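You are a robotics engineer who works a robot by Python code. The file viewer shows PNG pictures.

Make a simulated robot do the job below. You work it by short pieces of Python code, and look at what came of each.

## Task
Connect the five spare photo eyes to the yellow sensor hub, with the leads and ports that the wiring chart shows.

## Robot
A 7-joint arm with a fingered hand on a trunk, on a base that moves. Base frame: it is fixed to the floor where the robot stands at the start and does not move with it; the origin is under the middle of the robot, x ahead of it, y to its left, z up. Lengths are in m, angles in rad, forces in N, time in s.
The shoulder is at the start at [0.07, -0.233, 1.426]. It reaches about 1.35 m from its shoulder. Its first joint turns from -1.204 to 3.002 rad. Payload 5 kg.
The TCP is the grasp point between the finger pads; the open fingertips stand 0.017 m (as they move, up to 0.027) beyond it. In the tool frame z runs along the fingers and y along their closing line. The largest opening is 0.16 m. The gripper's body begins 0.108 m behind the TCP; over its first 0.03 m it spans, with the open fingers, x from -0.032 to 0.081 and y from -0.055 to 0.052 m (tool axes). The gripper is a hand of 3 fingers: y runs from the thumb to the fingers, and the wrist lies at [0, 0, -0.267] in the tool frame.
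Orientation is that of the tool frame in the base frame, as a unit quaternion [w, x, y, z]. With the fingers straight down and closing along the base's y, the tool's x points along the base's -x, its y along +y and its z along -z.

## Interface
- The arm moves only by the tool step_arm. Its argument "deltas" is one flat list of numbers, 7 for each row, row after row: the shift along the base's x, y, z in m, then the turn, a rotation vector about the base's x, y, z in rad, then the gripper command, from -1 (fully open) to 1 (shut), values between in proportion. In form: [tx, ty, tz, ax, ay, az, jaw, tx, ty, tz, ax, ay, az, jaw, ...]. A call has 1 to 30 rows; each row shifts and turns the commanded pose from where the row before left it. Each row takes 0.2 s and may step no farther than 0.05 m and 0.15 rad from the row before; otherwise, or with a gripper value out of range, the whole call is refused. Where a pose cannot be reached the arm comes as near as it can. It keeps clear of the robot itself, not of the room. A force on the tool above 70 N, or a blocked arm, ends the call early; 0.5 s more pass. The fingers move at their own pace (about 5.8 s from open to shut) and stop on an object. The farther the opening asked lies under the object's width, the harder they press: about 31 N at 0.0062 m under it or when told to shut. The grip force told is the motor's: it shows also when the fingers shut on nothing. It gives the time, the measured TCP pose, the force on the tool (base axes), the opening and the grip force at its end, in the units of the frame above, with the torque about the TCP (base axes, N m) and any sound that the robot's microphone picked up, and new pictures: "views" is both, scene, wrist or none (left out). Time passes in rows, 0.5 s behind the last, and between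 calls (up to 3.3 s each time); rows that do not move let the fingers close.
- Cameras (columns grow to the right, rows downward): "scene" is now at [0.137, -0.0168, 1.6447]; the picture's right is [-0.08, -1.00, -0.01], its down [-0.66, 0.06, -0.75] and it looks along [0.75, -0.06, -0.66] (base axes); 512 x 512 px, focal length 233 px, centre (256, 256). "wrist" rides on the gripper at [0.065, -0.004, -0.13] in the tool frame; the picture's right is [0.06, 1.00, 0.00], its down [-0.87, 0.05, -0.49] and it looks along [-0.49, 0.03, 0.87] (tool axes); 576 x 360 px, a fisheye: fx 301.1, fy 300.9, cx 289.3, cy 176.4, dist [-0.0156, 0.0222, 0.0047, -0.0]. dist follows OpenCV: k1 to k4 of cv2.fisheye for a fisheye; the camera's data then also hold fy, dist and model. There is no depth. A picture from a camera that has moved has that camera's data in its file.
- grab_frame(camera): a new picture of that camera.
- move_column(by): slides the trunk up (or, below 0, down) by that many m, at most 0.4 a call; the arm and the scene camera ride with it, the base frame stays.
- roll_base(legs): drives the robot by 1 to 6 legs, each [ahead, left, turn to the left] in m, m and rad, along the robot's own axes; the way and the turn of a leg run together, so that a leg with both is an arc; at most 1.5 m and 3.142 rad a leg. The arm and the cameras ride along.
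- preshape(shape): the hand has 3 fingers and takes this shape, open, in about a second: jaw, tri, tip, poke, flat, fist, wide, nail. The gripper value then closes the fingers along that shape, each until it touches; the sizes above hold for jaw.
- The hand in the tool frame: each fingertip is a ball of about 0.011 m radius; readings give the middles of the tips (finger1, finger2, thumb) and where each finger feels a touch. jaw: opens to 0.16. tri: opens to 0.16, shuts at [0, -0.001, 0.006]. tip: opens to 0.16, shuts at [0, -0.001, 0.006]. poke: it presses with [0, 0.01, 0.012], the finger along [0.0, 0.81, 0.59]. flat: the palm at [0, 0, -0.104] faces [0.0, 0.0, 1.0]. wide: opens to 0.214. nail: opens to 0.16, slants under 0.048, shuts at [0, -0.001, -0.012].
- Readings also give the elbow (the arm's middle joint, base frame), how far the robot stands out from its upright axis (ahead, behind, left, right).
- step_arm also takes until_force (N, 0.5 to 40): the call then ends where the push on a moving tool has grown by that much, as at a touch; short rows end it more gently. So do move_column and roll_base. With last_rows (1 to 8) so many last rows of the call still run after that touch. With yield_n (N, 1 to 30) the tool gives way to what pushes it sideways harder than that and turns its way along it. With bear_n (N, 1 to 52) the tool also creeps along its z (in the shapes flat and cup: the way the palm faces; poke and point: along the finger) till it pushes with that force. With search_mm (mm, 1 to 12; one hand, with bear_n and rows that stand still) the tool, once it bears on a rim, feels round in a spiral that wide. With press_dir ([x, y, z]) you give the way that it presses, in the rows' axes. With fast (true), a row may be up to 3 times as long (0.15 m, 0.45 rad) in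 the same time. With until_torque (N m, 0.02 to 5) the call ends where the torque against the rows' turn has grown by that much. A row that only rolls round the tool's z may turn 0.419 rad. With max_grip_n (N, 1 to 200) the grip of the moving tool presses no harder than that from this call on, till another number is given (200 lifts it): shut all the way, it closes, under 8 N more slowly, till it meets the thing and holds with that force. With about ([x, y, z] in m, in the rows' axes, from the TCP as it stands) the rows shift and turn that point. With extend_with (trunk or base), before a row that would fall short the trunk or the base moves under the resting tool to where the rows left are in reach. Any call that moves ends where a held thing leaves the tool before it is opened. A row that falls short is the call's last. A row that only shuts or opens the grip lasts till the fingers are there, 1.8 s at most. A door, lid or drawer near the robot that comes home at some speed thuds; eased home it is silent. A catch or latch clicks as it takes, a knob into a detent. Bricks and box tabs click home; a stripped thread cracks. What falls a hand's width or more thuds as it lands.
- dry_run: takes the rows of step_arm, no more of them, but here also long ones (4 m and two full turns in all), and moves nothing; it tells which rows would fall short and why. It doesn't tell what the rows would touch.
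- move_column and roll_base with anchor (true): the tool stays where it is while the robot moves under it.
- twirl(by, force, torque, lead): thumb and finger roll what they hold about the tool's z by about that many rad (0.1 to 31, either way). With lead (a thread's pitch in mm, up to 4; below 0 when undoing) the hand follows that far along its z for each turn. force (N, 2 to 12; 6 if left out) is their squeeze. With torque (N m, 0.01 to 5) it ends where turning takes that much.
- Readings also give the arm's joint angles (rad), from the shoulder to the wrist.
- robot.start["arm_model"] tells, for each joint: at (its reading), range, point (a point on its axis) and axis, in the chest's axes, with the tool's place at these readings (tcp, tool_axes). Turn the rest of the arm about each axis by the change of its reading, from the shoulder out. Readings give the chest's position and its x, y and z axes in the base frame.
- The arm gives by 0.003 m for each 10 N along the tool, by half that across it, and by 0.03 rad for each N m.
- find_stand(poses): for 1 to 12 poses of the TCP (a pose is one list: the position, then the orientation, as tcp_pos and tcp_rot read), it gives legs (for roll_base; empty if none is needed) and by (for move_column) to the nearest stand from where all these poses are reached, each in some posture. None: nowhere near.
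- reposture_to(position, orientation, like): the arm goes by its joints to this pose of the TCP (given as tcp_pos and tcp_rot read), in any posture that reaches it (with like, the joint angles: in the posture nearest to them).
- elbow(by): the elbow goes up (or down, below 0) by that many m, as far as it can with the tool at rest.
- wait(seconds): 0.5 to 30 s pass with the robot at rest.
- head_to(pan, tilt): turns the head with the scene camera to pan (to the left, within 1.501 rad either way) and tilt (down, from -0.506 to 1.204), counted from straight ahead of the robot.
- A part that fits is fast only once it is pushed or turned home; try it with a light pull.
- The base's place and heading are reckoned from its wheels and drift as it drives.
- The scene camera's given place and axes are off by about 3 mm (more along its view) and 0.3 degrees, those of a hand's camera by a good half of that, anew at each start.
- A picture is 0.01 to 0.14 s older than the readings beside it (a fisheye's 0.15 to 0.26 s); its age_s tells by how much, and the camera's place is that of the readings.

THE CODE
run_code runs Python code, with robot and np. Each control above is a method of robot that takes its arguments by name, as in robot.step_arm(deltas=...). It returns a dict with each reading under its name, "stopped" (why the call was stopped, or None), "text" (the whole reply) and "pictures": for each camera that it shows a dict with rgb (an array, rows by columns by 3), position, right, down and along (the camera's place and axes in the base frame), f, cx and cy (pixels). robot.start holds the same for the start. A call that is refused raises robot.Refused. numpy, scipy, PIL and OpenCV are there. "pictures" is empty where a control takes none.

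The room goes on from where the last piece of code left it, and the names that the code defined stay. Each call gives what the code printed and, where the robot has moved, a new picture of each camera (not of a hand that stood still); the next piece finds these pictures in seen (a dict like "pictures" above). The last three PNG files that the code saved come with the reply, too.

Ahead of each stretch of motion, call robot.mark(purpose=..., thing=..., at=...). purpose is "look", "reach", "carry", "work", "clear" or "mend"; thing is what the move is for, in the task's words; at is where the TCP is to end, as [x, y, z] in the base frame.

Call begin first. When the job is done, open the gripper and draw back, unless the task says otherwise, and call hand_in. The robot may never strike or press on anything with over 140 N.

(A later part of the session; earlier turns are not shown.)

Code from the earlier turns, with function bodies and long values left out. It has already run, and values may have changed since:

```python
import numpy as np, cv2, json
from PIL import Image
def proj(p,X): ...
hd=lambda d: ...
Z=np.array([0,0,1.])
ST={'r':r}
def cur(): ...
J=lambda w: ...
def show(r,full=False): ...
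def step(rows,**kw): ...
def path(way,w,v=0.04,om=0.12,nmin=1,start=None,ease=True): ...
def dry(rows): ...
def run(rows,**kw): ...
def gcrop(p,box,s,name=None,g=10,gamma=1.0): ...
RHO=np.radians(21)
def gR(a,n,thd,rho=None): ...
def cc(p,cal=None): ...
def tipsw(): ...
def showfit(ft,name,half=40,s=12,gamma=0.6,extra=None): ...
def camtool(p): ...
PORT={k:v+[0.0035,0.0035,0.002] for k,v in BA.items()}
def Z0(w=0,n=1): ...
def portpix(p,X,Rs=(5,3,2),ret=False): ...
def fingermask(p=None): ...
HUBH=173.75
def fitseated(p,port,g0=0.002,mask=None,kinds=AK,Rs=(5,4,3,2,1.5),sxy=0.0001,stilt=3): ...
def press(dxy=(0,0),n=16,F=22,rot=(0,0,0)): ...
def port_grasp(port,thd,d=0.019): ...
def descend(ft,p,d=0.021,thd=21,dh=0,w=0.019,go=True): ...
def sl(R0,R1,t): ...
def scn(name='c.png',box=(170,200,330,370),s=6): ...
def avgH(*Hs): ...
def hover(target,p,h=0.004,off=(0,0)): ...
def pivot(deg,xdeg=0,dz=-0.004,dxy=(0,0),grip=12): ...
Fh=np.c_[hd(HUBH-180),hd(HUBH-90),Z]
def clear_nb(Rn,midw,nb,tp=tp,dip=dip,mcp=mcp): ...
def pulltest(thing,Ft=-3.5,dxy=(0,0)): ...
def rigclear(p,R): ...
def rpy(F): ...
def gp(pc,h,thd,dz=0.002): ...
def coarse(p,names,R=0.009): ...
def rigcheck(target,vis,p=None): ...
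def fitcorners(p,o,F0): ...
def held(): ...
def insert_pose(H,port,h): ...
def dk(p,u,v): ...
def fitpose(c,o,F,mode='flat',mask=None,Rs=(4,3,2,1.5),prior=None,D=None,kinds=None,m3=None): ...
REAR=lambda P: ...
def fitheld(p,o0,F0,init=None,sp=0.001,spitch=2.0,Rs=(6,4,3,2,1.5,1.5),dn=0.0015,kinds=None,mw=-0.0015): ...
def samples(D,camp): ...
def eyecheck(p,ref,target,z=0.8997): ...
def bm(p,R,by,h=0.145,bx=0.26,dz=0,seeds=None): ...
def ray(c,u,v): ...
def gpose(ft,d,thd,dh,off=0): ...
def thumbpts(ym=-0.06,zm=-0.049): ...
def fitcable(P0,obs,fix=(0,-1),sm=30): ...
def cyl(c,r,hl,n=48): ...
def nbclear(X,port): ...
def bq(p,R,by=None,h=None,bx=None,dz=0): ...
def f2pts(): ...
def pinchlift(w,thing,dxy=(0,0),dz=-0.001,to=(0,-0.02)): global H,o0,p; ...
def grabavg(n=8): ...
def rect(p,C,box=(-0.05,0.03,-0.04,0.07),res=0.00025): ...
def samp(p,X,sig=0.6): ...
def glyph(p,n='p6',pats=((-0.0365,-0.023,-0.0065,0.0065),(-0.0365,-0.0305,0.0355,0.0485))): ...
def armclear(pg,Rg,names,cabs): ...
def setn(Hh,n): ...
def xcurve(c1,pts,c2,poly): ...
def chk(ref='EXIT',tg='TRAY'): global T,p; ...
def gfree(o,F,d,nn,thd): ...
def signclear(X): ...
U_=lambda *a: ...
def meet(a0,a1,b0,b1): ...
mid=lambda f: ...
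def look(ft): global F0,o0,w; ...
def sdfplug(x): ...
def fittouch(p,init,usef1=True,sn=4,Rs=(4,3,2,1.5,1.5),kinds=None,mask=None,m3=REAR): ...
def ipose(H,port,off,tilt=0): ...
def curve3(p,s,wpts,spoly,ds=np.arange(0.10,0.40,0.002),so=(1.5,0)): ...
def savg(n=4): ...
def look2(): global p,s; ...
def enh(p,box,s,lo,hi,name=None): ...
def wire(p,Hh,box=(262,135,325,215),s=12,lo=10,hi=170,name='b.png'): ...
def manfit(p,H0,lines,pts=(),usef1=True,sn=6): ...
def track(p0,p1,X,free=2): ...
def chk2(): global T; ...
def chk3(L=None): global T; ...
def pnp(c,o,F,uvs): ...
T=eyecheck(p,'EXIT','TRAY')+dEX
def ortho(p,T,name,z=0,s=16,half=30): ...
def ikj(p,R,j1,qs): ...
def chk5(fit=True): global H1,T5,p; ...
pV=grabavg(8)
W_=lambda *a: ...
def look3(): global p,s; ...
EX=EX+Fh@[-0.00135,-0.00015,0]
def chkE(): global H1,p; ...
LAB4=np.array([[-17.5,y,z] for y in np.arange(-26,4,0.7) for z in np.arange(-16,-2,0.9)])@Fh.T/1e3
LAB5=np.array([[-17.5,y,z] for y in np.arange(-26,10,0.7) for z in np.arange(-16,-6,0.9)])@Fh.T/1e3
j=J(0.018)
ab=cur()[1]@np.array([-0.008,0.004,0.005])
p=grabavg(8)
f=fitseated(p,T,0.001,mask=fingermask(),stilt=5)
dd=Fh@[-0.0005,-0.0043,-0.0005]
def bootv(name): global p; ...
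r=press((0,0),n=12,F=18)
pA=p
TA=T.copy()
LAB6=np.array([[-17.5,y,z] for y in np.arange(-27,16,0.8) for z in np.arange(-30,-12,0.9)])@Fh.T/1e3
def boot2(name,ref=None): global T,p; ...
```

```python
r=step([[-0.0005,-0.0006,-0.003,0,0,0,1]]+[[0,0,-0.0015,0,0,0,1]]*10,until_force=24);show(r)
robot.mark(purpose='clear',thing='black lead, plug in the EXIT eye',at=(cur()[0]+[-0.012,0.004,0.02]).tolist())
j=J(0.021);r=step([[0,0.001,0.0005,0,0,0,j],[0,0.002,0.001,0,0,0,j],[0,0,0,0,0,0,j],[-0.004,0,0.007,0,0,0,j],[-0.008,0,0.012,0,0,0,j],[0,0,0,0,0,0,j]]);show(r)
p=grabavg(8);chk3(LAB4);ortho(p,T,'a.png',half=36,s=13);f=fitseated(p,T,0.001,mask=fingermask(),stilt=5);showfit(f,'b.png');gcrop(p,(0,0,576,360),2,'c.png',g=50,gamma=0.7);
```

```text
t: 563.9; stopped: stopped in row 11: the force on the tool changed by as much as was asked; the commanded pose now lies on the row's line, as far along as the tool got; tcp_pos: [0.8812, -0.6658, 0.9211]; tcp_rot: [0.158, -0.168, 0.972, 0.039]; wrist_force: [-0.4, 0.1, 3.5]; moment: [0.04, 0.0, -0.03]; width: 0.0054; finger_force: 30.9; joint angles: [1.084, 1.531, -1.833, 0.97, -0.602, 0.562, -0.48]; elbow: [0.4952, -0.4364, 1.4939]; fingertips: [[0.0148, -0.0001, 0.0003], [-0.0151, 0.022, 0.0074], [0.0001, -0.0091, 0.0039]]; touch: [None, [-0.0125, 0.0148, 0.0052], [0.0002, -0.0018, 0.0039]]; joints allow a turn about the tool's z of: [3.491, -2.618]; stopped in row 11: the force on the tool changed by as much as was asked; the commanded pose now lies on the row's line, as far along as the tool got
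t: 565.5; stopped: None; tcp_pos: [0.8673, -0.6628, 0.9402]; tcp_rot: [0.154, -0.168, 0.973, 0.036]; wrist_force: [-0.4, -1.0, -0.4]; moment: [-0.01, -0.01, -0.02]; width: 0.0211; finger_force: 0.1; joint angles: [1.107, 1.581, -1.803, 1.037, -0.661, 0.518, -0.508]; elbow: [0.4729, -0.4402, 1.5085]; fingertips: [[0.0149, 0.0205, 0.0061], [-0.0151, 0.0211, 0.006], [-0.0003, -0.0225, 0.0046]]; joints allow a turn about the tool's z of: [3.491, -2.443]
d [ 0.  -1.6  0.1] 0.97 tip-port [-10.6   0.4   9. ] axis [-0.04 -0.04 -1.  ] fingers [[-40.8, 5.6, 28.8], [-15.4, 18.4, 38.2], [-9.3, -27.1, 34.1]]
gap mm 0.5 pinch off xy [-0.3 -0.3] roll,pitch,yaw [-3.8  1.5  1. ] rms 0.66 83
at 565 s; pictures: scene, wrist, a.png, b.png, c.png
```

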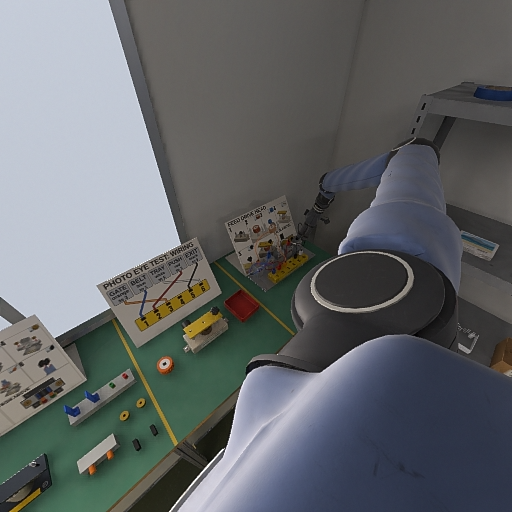

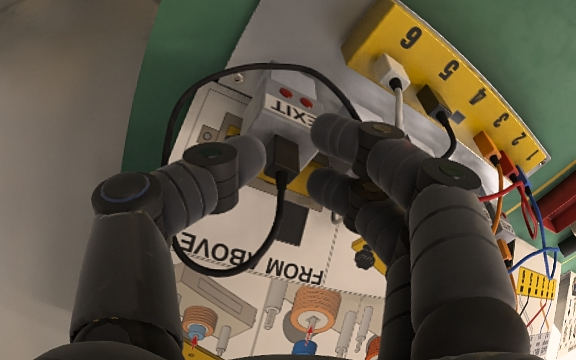

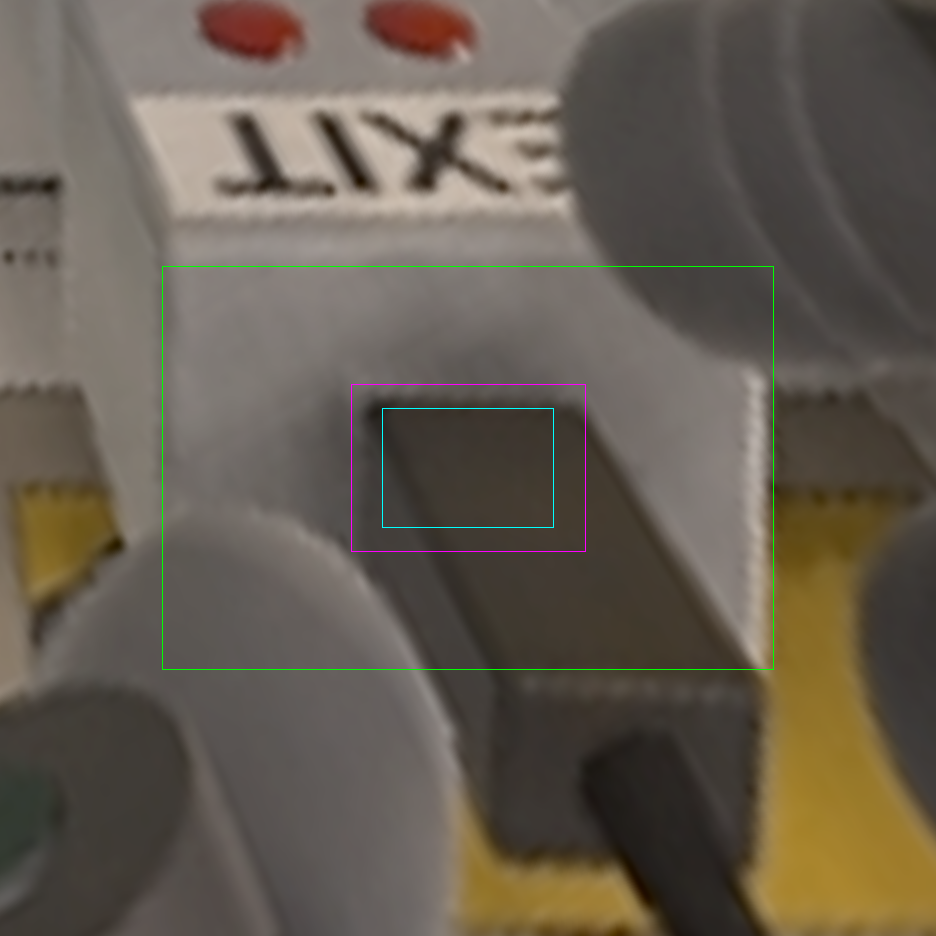

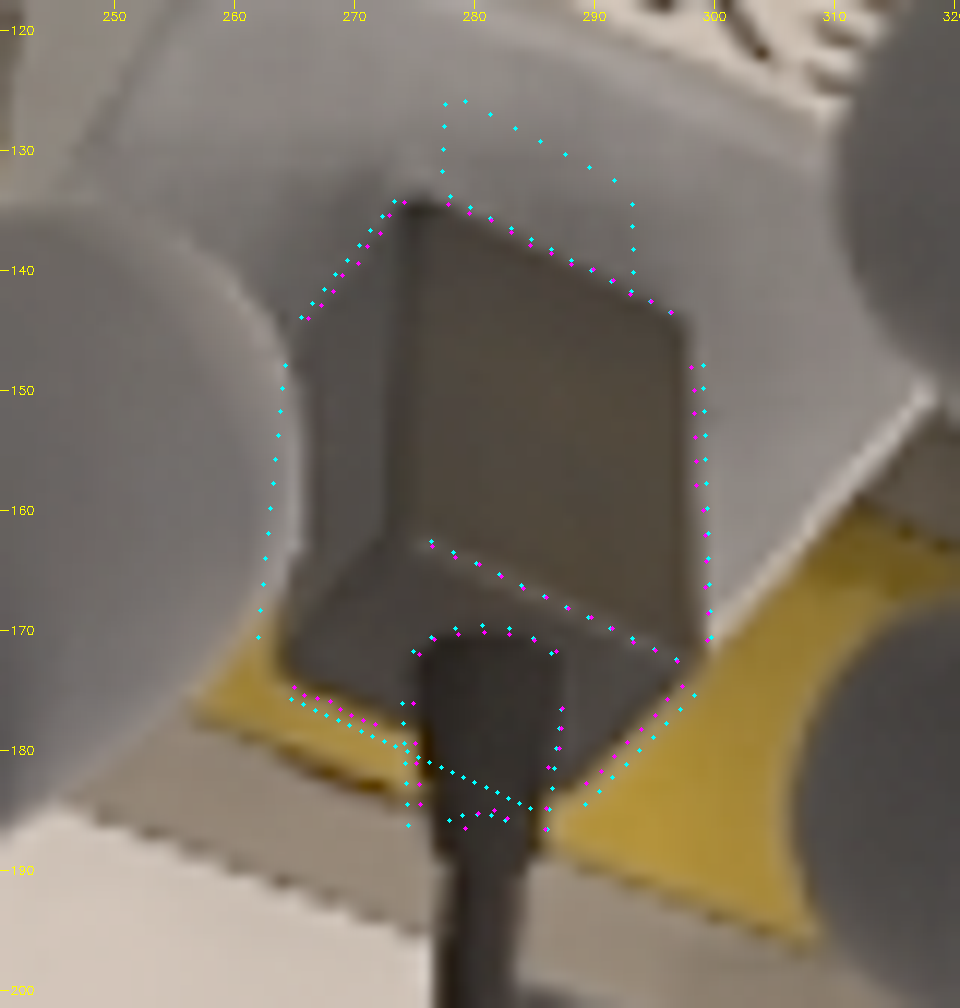

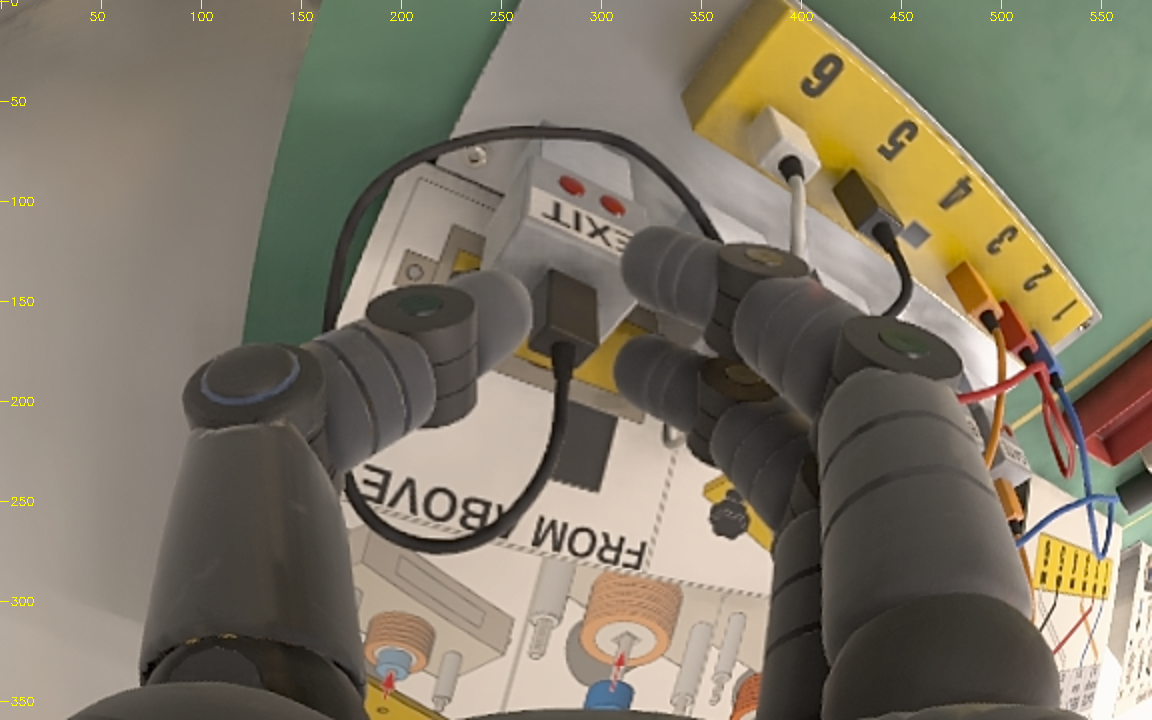

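```python
T6=glyph(p);dS=T6-PORT['p6']
for k in PORT: PORT[k]=PORT[k]+dS
ims=[]
for n in ('p6','p5','p3','p2'): print(n,end=' ');f=fitseated(p,PORT[n],0.001,Rs=(3,2,1.5));ims.append(showfit(f,None,half=28,s=9))
Image.fromarray(np.concatenate([np.concatenate(ims[:2],1),np.concatenate(ims[2:],1)],0)).save('a.png')
ortho(p,PORT['p5'],'b.png',half=30,s=14);print(portpix(p,PORT['p4'],Rs=(2,1.5)),proj(cc(p),PORT['p4']))
gcrop(pV,(225,195,390,330),7,'c.png',gamma=0.7);
```

```text
glyph shift [ 1.29 -1.84 -1.21] 0.011
p6 gap mm 0.2 pinch off xy [ 0.8 -1.1] roll,pitch,yaw [ 1.2 -2.4  3. ] rms 0.43 77
p5 gap mm 2.3 pinch off xy [-0.2  0.4] roll,pitch,yaw [-0.8  0.4 -0.7] rms 0.41 98
p3 gap mm 0.5 pinch off xy [ 0.2 -0.7] roll,pitch,yaw [-3.3 -0.   1.8] rms 0.66 91
p2 gap mm 1.8 pinch off xy [-0.1 -0.2] roll,pitch,yaw [-3.1  0.1  0.6] rms 0.77 94
(array([457.0489, 116.992 ]), np.float64(13.9), np.float64(9.5), 0.22) [457.0451 117.0689]
at 565 s; pictures: a.png, b.png, c.png
```

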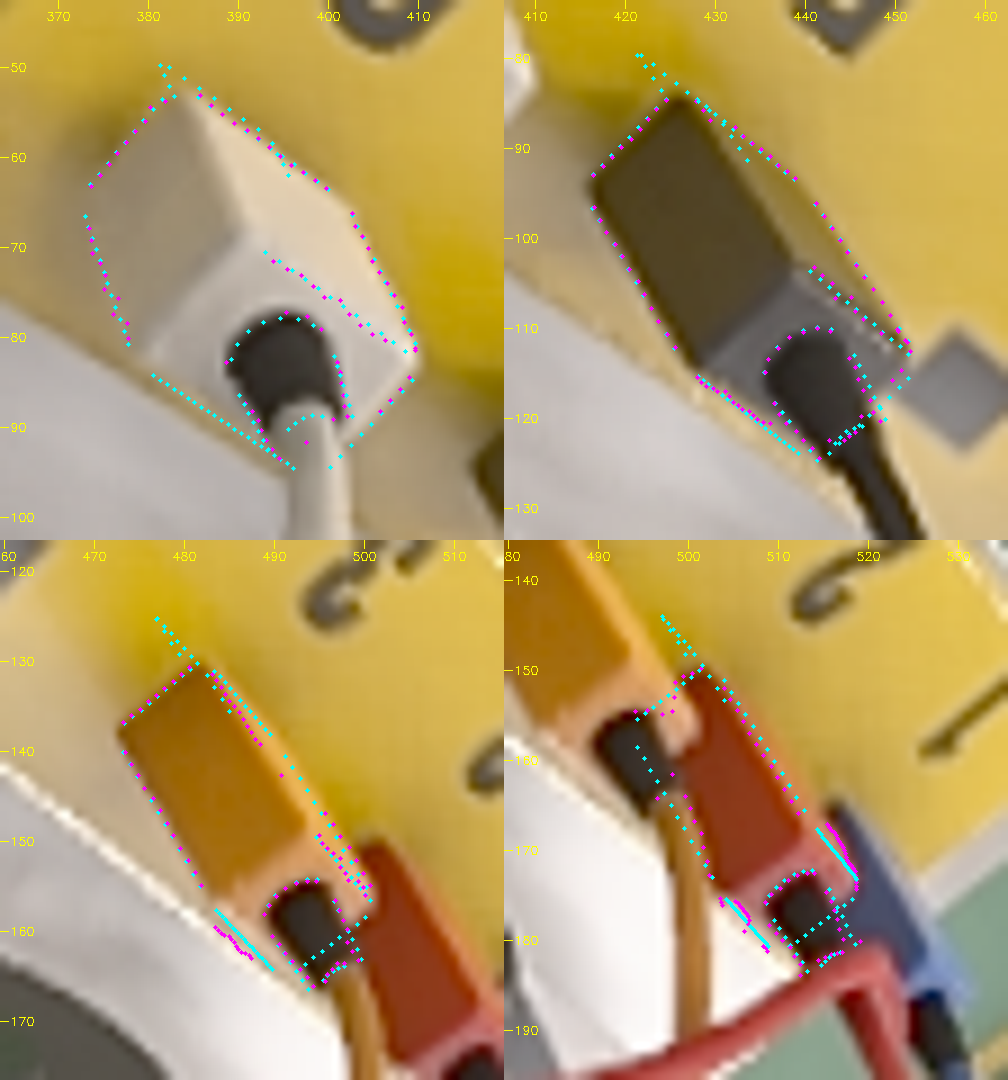

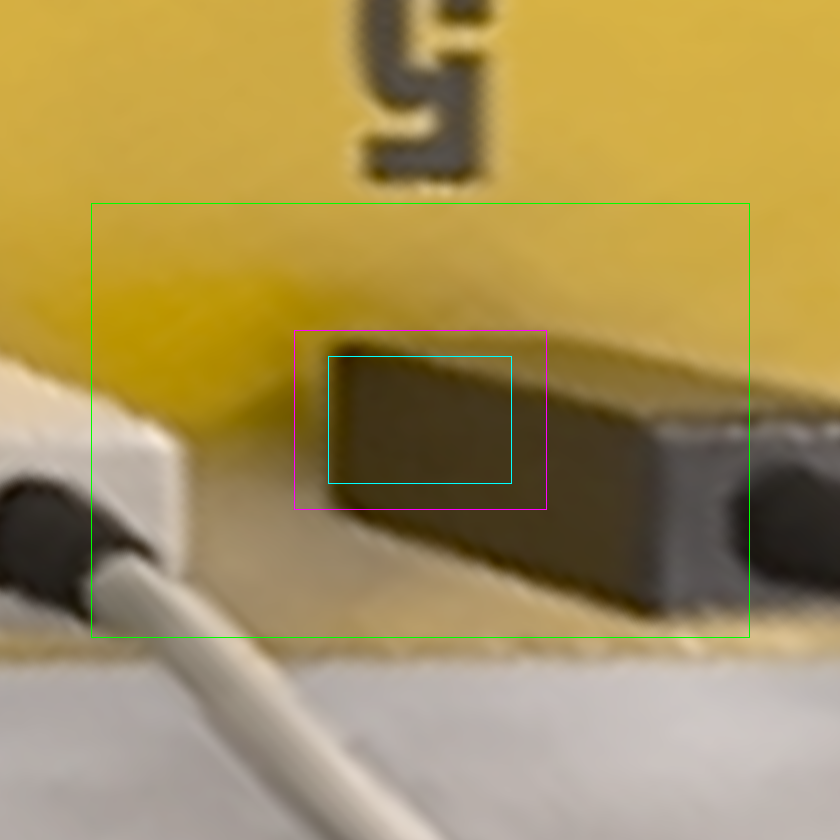

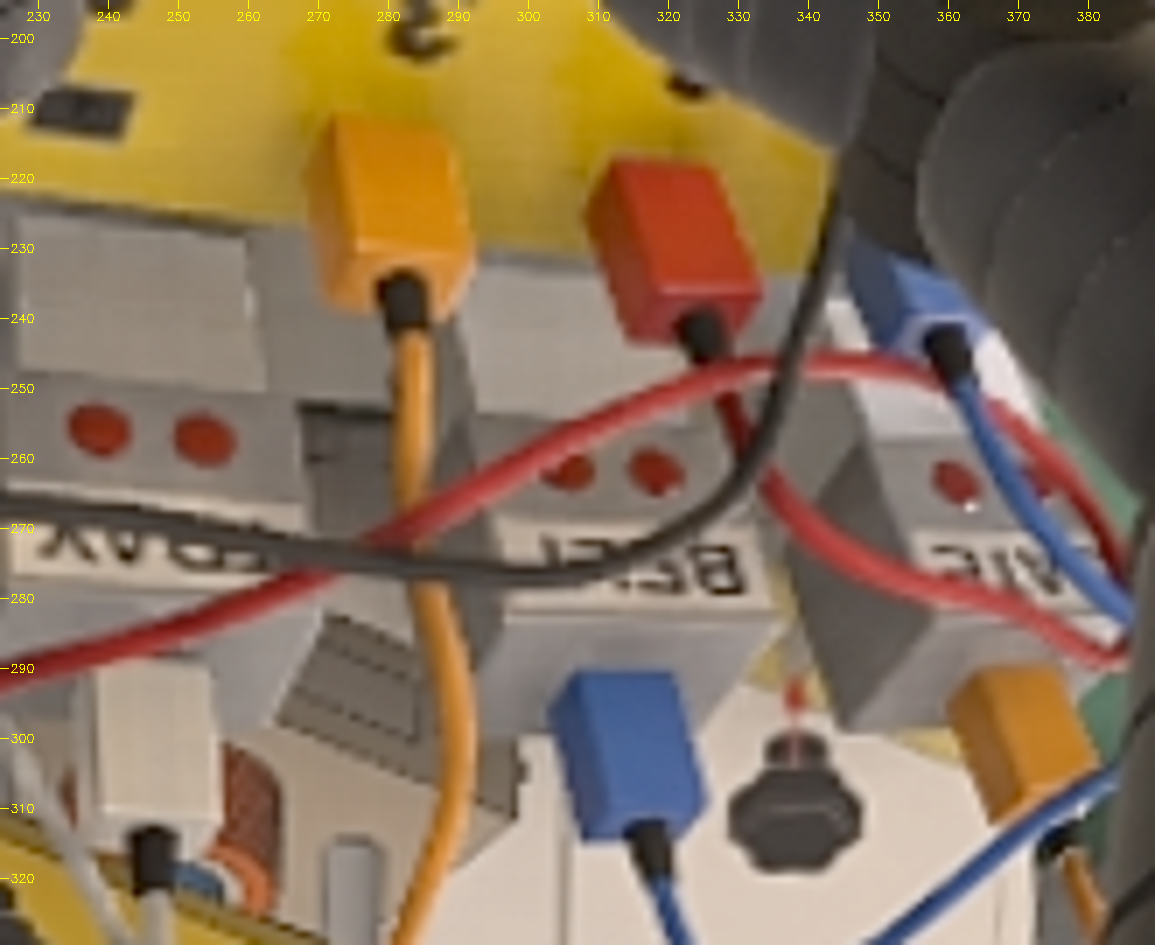

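```python
print(RHO)
PC=np.array([-0.0075,-0.0005,0.0046])
def toppose(port,off,thd=15,rho=28):
    R=gR(-Z,hd(HUBH),thd,np.radians(rho));return np.array(port)+Fh@np.array(off)/1e3-R@PC,R
p0,R0=cur();P5=PORT['p5'].copy();P5[2]=0.8562;Rt=toppose(P5,(0,0,0))[1];print((Fh.T@Rt).round(2),(1e3*(np.array([[0.015,0.0125,0.0046],[-0.015,0.0125,0.0046],[0,-0.0135,0.0043]])-PC)@Rt.T@Fh).round(1))
way=[(p0+[-0.006,0.001,0.045],R0),(toppose(EX,(-80,22,88))[0],sl(R0,Rt,0.5)),toppose(P5,(-48,-12,78)),toppose(P5,(-22,0,50))]
rows=path(way,0.021,v=0.02,om=0.09);rows[5:,6]=J(0.009);t=dry(rows);print(len(rows),t)
if 'every row' in t:
    robot.mark(purpose='mend',thing='black lead, plug standing proud in port 5',at=toppose(P5,(0,0,37))[0].tolist())
    r=run(np.r_[rows,Z0(0.009)]);show(r);look3()
```

```text
0.3665191429188092
[[-0.85 -0.45  0.26]
 [-0.47  0.88 -0.  ]
 [-0.23 -0.12 -0.97]] [[-25.1   0.9  -6.7]
 [  0.5  15.    0.1]
 [ -0.6 -15.    0.2]]
14 every row is in reach
fingertips at the last pose, as now bent (base frame): [[0.782, -0.549, 0.896], [0.809, -0.537, 0.902], [0.811, -0.584, 0.905]]
t: 568.6; stopped: None; tcp_pos: [0.801, -0.5624, 0.9069]; tcp_rot: [0.127, -0.184, 0.974, -0.038]; wrist_force: [-0.7, -0.8, 0.0]; moment: [-0.01, 0.04, -0.01]; width: 0.0071; finger_force: 0.1; joint angles: [1.115, 1.73, -1.871, 1.501, -0.557, 0.091, -0.391]; elbow: [0.3961, -0.4478, 1.5418]; fingertips: [[0.0154, 0.0147, 0.0063], [-0.0158, 0.015, 0.007], [-0.0001, -0.0162, 0.0056]]; joints allow a turn about the tool's z of: [3.491, -2.618]
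at 569 s; pictures: scene, wrist, b.png, c.png
```

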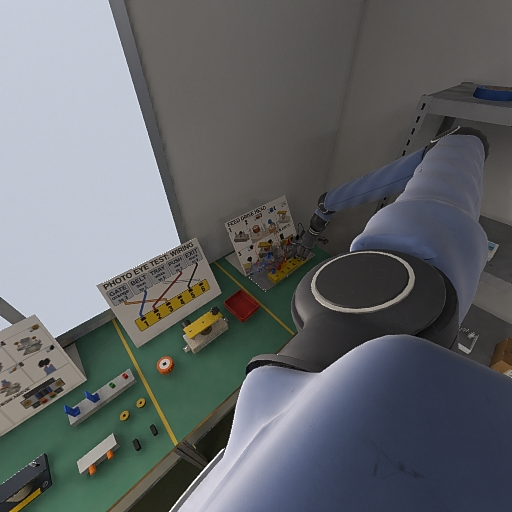

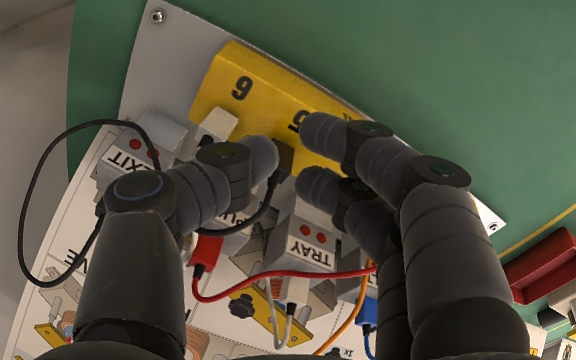

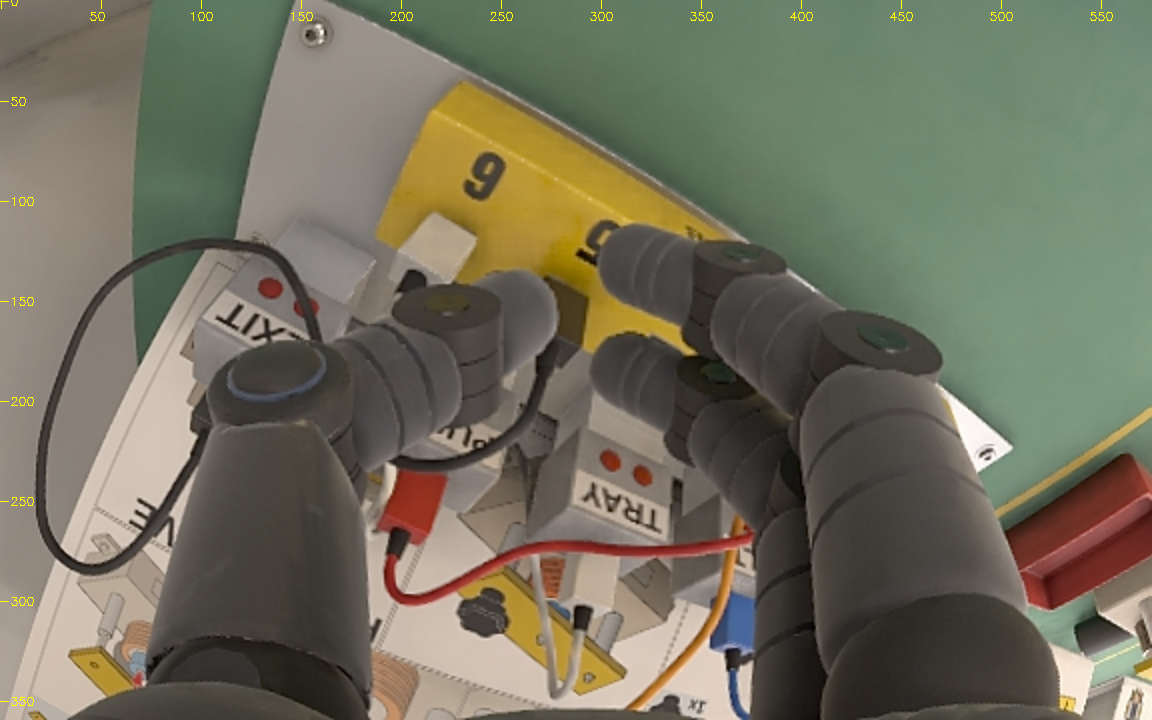

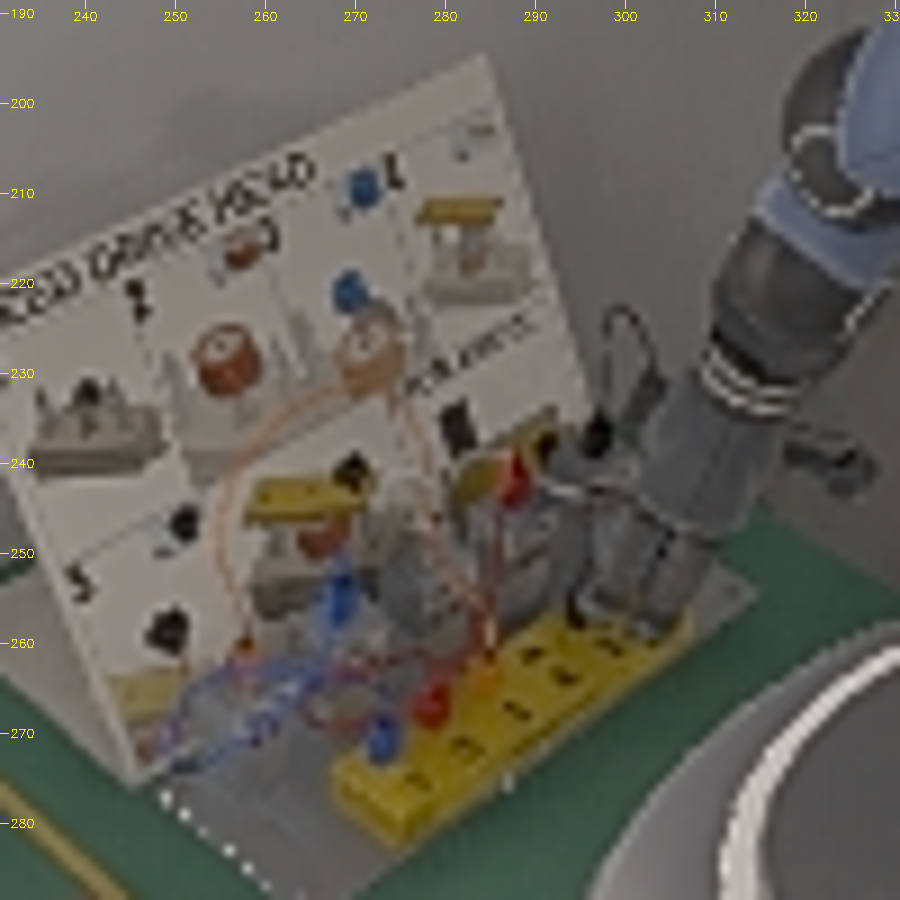

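```python
G6=((-0.0365,-0.016,-0.0065,0.0065),)
def hubchk(n,pats=G6):
    global p,T
    p=grabavg(5);T=glyph(p,n,pats=pats);print('fingers',(1e3*(tipsw()-T)@Fh).round(1).tolist(),'by cam',(1e3*(camtool(p)[0]+camtool(p)[1]@PC-T)@Fh).round(1))
hubchk('p5');f=fitseated(p,T,0.002,mask=fingermask(),Rs=(3,2,1.5));f6=fitseated(p,T+PORT['p6']-PORT['p5'],0.001,mask=lambda uv:uv[:,1]<139,Rs=(3,2,1.5));pB5=p
ortho(p,T,'a.png',half=30,s=14)
rows=path([toppose(T,(-8,0,47)),toppose(T,(0,0,45))],0.009,v=0.006,start=camtool(p))
r=step(np.r_[rows,Z0(0.003,2)],until_force=6);show(r);hubchk('p5');gcrop(p,(180,60,400,260),5,'b.png',g=20,gamma=0.7);
```

```text
glyph shift [ 0.25  2.87 -0.08] 0.006
fingers [[-48.3, 0.9, 40.7], [-21.6, 15.6, 47.2], [-21.4, -19.3, 48.7]] by cam [-23.2  -1.   48.8]
gap mm 1.2 pinch off xy [-0.   0.3] roll,pitch,yaw [-0.5  0.4 -1. ] rms 0.34 52
gap mm 1.1 pinch off xy [ 0.4 -1.9] roll,pitch,yaw [ 0.1 -1.5  4.7] rms 0.22 65
t: 570.9; stopped: None; tcp_pos: [0.8253, -0.5632, 0.9036]; tcp_rot: [0.123, -0.19, 0.973, -0.039]; wrist_force: [0.8, -1.0, 0.9]; moment: [0.0, -0.02, -0.01]; width: 0.0001; finger_force: 5.5; joint angles: [1.114, 1.689, -1.852, 1.457, -0.581, 0.098, -0.396]; elbow: [0.4157, -0.4498, 1.5358]; mean force: [0.71, -0.47, 1.11]; fingertips: [[0.0149, 0.0048, 0.0058], [-0.016, 0.008, 0.0072], [-0.0004, -0.0074, 0.0049]]; touch: [None, [-0.007, 0.0057, 0.0114], [0.0022, 0.0002, 0.0083]]; joints allow a turn about the tool's z of: [3.491, -2.618]
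glyph shift [-0.51  2.02  0.83] 0.01
fingers [[-18.7, -5.1, 38.4], [6.4, 12.4, 43.6], [-0.4, -8.5, 44.2]] by cam [ 1.8  1.4 46.6]
at 571 s; pictures: scene, wrist, a.png, b.png
```

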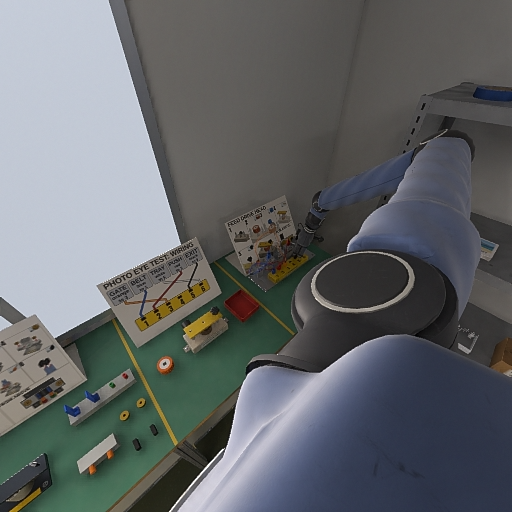

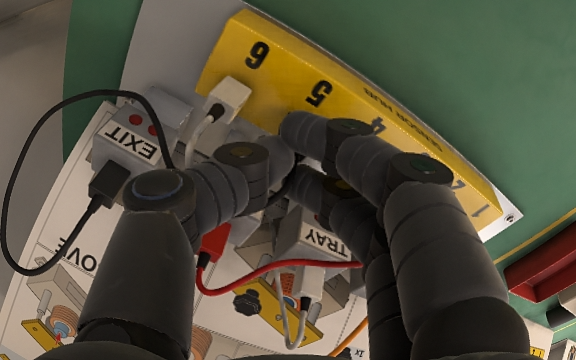

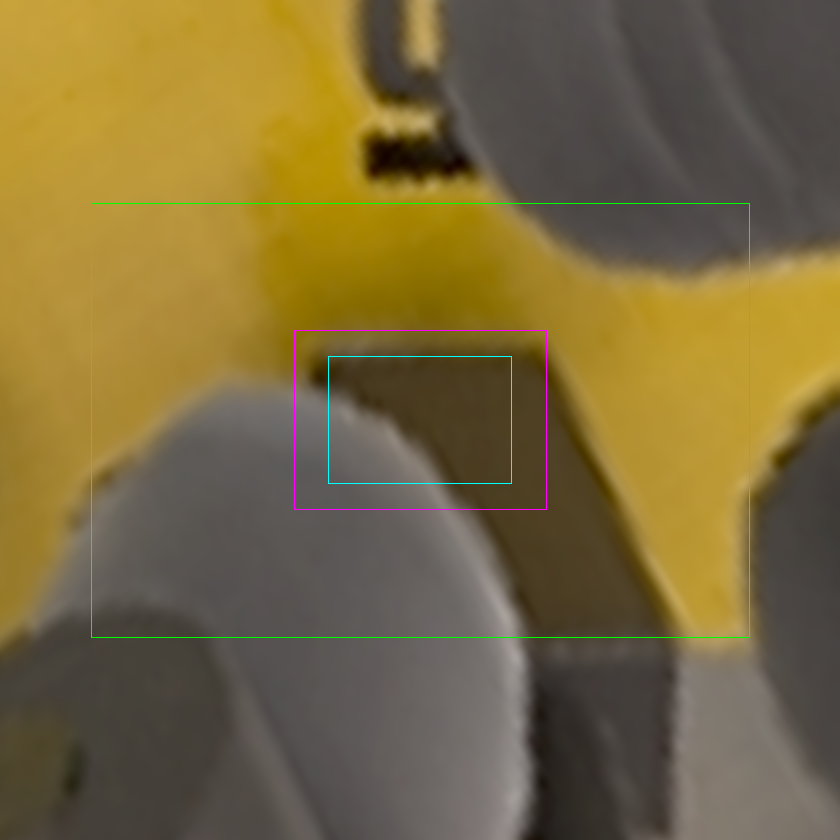

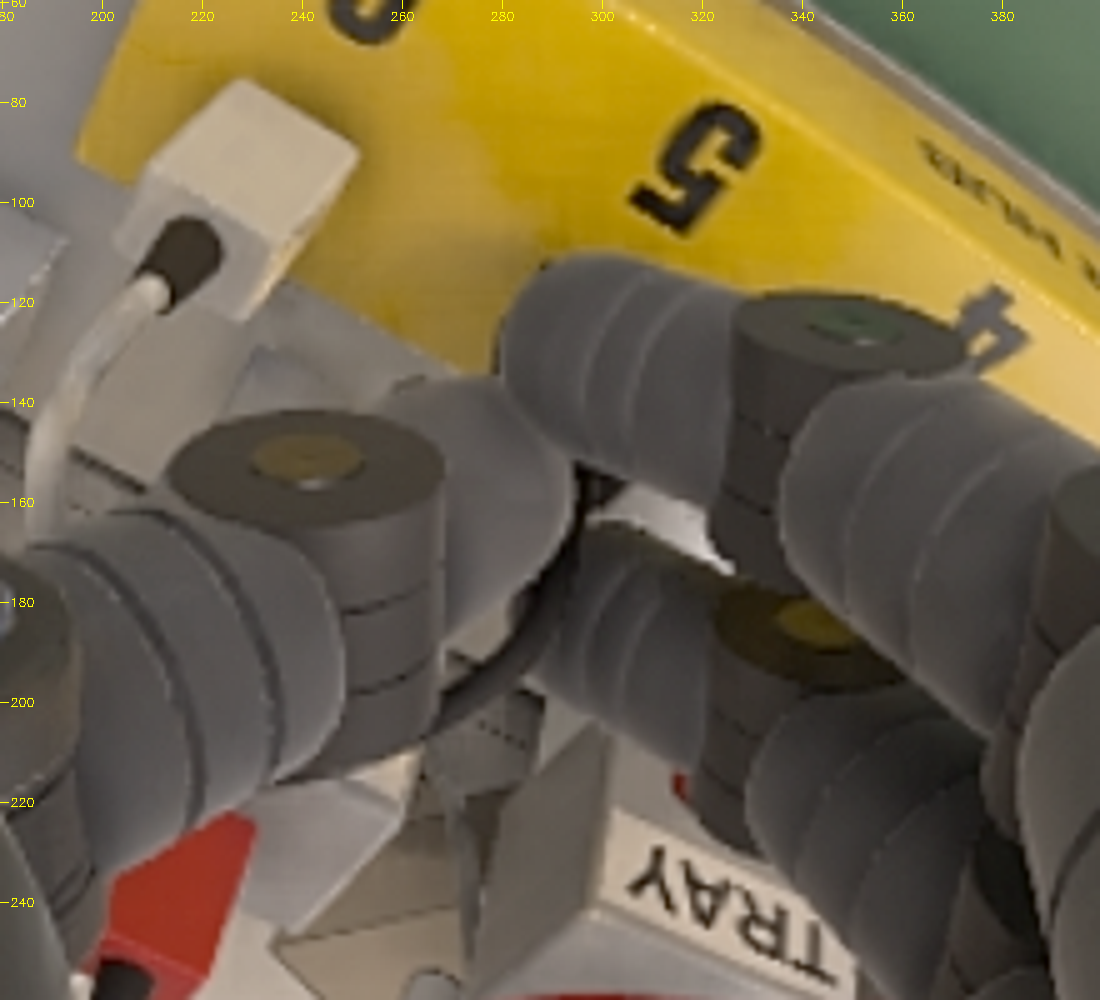

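```python
dd=Fh@[-0.0026,-0.0016,0]
r=step([[*dd,0,0,0,1]]+[[0,0,-0.0015,0,0,0,1]]*18,until_force=20,max_grip_n=3);show(r);hubchk('p5');gcrop(p,(180,60,400,260),5,'b.png',g=20,gamma=0.7);
```

```text
t: 573.6; stopped: stopped in row 11: the force on the tool changed by as much as was asked; the commanded pose now lies on the row's line, as far along as the tool got; tcp_pos: [0.8253, -0.5664, 0.8997]; tcp_rot: [0.124, -0.19, 0.973, -0.039]; wrist_force: [1.3, -0.9, 4.7]; moment: [0.02, -0.06, -0.02]; width: 0.0001; finger_force: 3.0; joint angles: [1.101, 1.684, -1.852, 1.449, -0.567, 0.106, -0.394]; elbow: [0.4178, -0.449, 1.532]; fingertips: [[0.0149, 0.0048, 0.0058], [-0.015, 0.0067, 0.0058], [0.0001, -0.0075, 0.0057]]; touch: [None, [-0.0066, 0.0041, 0.0093], [-0.0025, -0.0007, 0.0078]]; joints allow a turn about the tool's z of: [3.491, -2.618]; stopped in row 11: the force on the tool changed by as much as was asked; the commanded pose now lies on the row's line, as far along as the tool got
glyph shift [-1.43  2.23  0.61] 0.01
fingers [[-17.4, -8.4, 34.7], [7.1, 7.5, 41.2], [0.8, -12.2, 39.6]] by cam [ 1.8 -1.4 41.4]
at 574 s; pictures: scene, wrist, b.png
```

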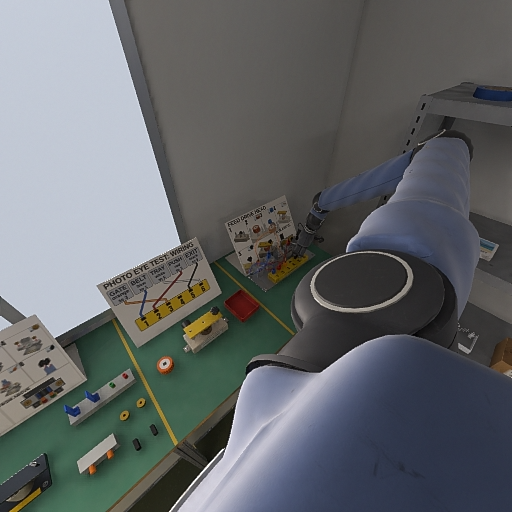

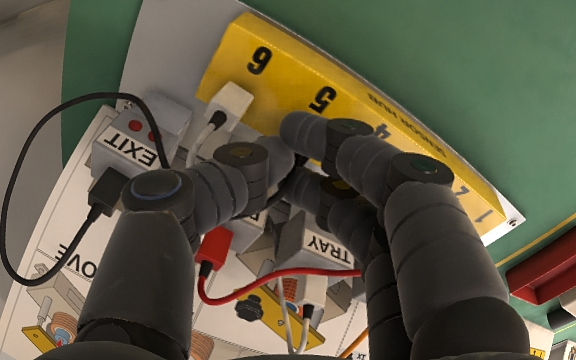

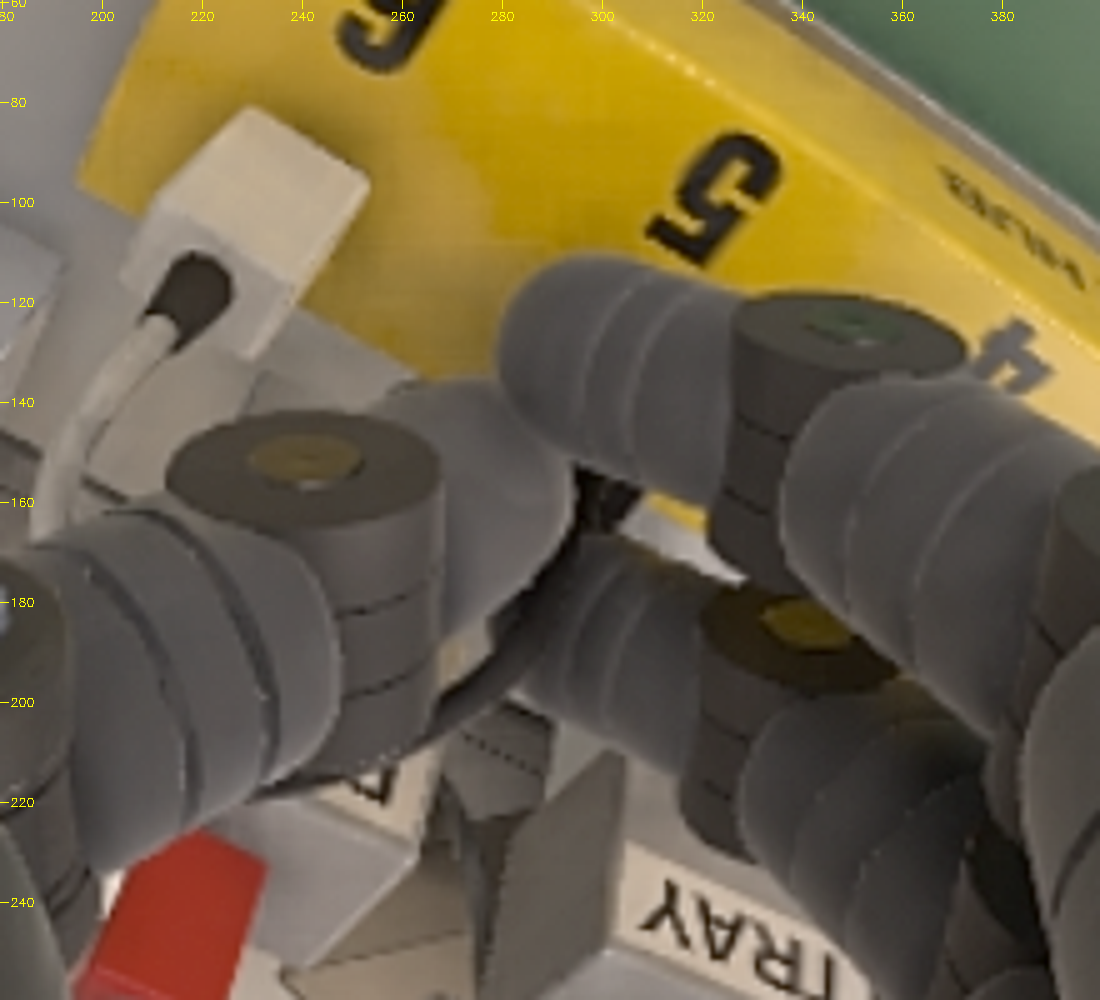

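```python
import inspect
T5=np.array(T)
a,Rt=toppose(T5,(-22,0,50))
robot.mark(purpose="clear",thing="black lead's plug in port 5",at=[float(x) for x in a])
p0,R0=cur()
r=step([[0,0,0.002,0,0,0,J(0.011)],[0,0,0,0,0,0,J(0.011)]]);show(r)
r=run(path([(a,Rt)],0.011,v=0.008));show(r)
hubchk('p5')
ft=fitseated(p,T,0.001,mask=fingermask(),Rs=(3,2,1.5))
ortho(p,T,'o5.png')
```

```text
t: 574.6; stopped: None; tcp_pos: [0.8222, -0.5652, 0.8997]; tcp_rot: [0.122, -0.19, 0.973, -0.039]; wrist_force: [-0.3, -0.6, 0.2]; moment: [0.01, 0.0, -0.05]; width: 0.0114; finger_force: 0.0; joint angles: [1.1, 1.688, -1.85, 1.452, -0.569, 0.103, -0.394]; elbow: [0.4178, -0.45, 1.5357]; fingertips: [[0.0146, 0.0147, 0.0068], [-0.0151, 0.0163, 0.0057], [0.0, -0.018, 0.0042]]; joints allow a turn about the tool's z of: [3.491, -2.618]
t: 575.9; stopped: None; tcp_pos: [0.7999, -0.5609, 0.9089]; tcp_rot: [0.125, -0.186, 0.974, -0.039]; wrist_force: [-0.4, 0.2, 0.7]; moment: [-0.04, 0.05, -0.03]; width: 0.012; finger_force: 0.1; joint angles: [1.087, 1.73, -1.847, 1.506, -0.559, 0.089, -0.391]; elbow: [0.396, -0.4479, 1.5452]; fingertips: [[0.0146, 0.0161, 0.0064], [-0.0151, 0.0163, 0.0057], [0.0, -0.018, 0.0042]]; joints allow a turn about the tool's z of: [3.491, -2.618]
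glyph shift [-0.54  2.76  0.41] 0.007
fingers [[-48.8, 4.0, 42.1], [-23.7, 18.0, 49.6], [-21.5, -19.3, 51.8]] by cam [-22.9   1.2  50. ]
gap mm -0.5 pinch off xy [-0.8  0.1] roll,pitch,yaw [-2.1  2.4  0.4] rms 0.36 51
at 576 s; pictures: scene, wrist, o5.png
```

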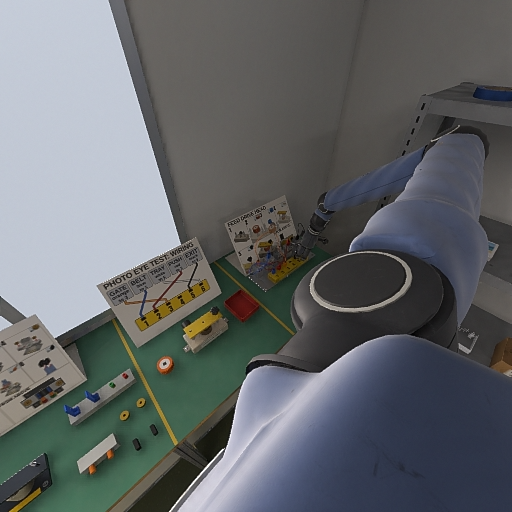

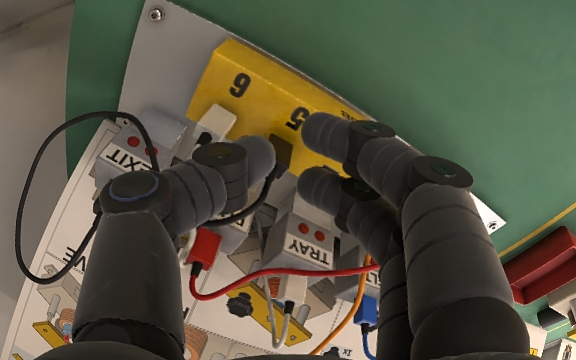

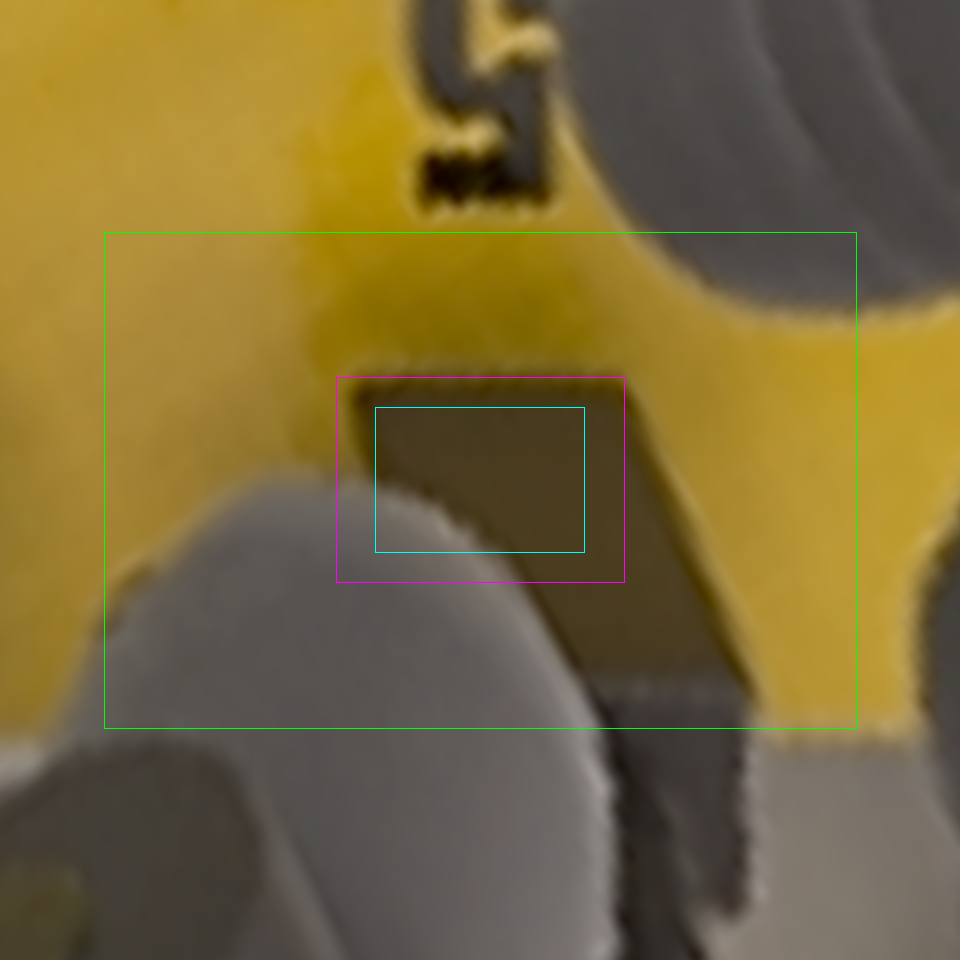

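```python
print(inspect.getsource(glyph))
T6=glyph(p,'p6',pats=G6)
ft=fitseated(p,T6,0.001,mask=fingermask(),Rs=(3,2,1.5))
ortho(p,T6,'o6.png')
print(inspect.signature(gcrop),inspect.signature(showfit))
print({k:np.round(v,4) for k,v in PORT.items()})
im=Image.fromarray(np.clip(p['rgb'],0,255).astype(np.uint8)).crop((100,30,420,360)).resize((1120,1155),Image.LANCZOS);im.save('w.png')
```

```text
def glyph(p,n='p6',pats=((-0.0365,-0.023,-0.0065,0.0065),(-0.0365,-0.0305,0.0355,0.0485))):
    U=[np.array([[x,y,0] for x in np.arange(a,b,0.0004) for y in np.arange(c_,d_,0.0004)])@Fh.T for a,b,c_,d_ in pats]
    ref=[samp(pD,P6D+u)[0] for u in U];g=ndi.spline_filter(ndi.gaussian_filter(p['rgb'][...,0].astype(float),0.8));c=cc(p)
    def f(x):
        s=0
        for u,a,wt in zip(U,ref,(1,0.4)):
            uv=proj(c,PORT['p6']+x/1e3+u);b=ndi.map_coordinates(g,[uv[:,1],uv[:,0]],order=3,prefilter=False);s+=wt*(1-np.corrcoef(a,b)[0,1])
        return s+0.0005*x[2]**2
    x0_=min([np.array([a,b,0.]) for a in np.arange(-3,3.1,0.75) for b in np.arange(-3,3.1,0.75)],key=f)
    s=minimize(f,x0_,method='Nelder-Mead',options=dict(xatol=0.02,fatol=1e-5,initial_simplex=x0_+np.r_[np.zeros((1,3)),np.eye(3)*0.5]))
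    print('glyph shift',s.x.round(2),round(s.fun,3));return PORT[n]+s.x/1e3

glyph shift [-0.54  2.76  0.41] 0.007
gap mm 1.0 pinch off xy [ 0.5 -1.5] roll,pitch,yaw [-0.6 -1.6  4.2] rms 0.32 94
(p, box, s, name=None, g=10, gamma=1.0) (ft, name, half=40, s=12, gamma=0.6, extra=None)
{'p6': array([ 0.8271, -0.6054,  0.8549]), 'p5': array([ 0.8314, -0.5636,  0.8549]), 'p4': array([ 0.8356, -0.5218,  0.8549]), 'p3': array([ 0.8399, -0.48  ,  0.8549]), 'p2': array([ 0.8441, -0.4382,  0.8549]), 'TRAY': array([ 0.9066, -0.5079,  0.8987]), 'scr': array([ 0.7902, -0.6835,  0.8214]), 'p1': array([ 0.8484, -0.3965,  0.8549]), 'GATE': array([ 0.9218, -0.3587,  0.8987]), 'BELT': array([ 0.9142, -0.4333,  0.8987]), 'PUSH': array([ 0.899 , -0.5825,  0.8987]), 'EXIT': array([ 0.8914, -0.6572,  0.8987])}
at 576 s; pictures: o6.png, w.png
```

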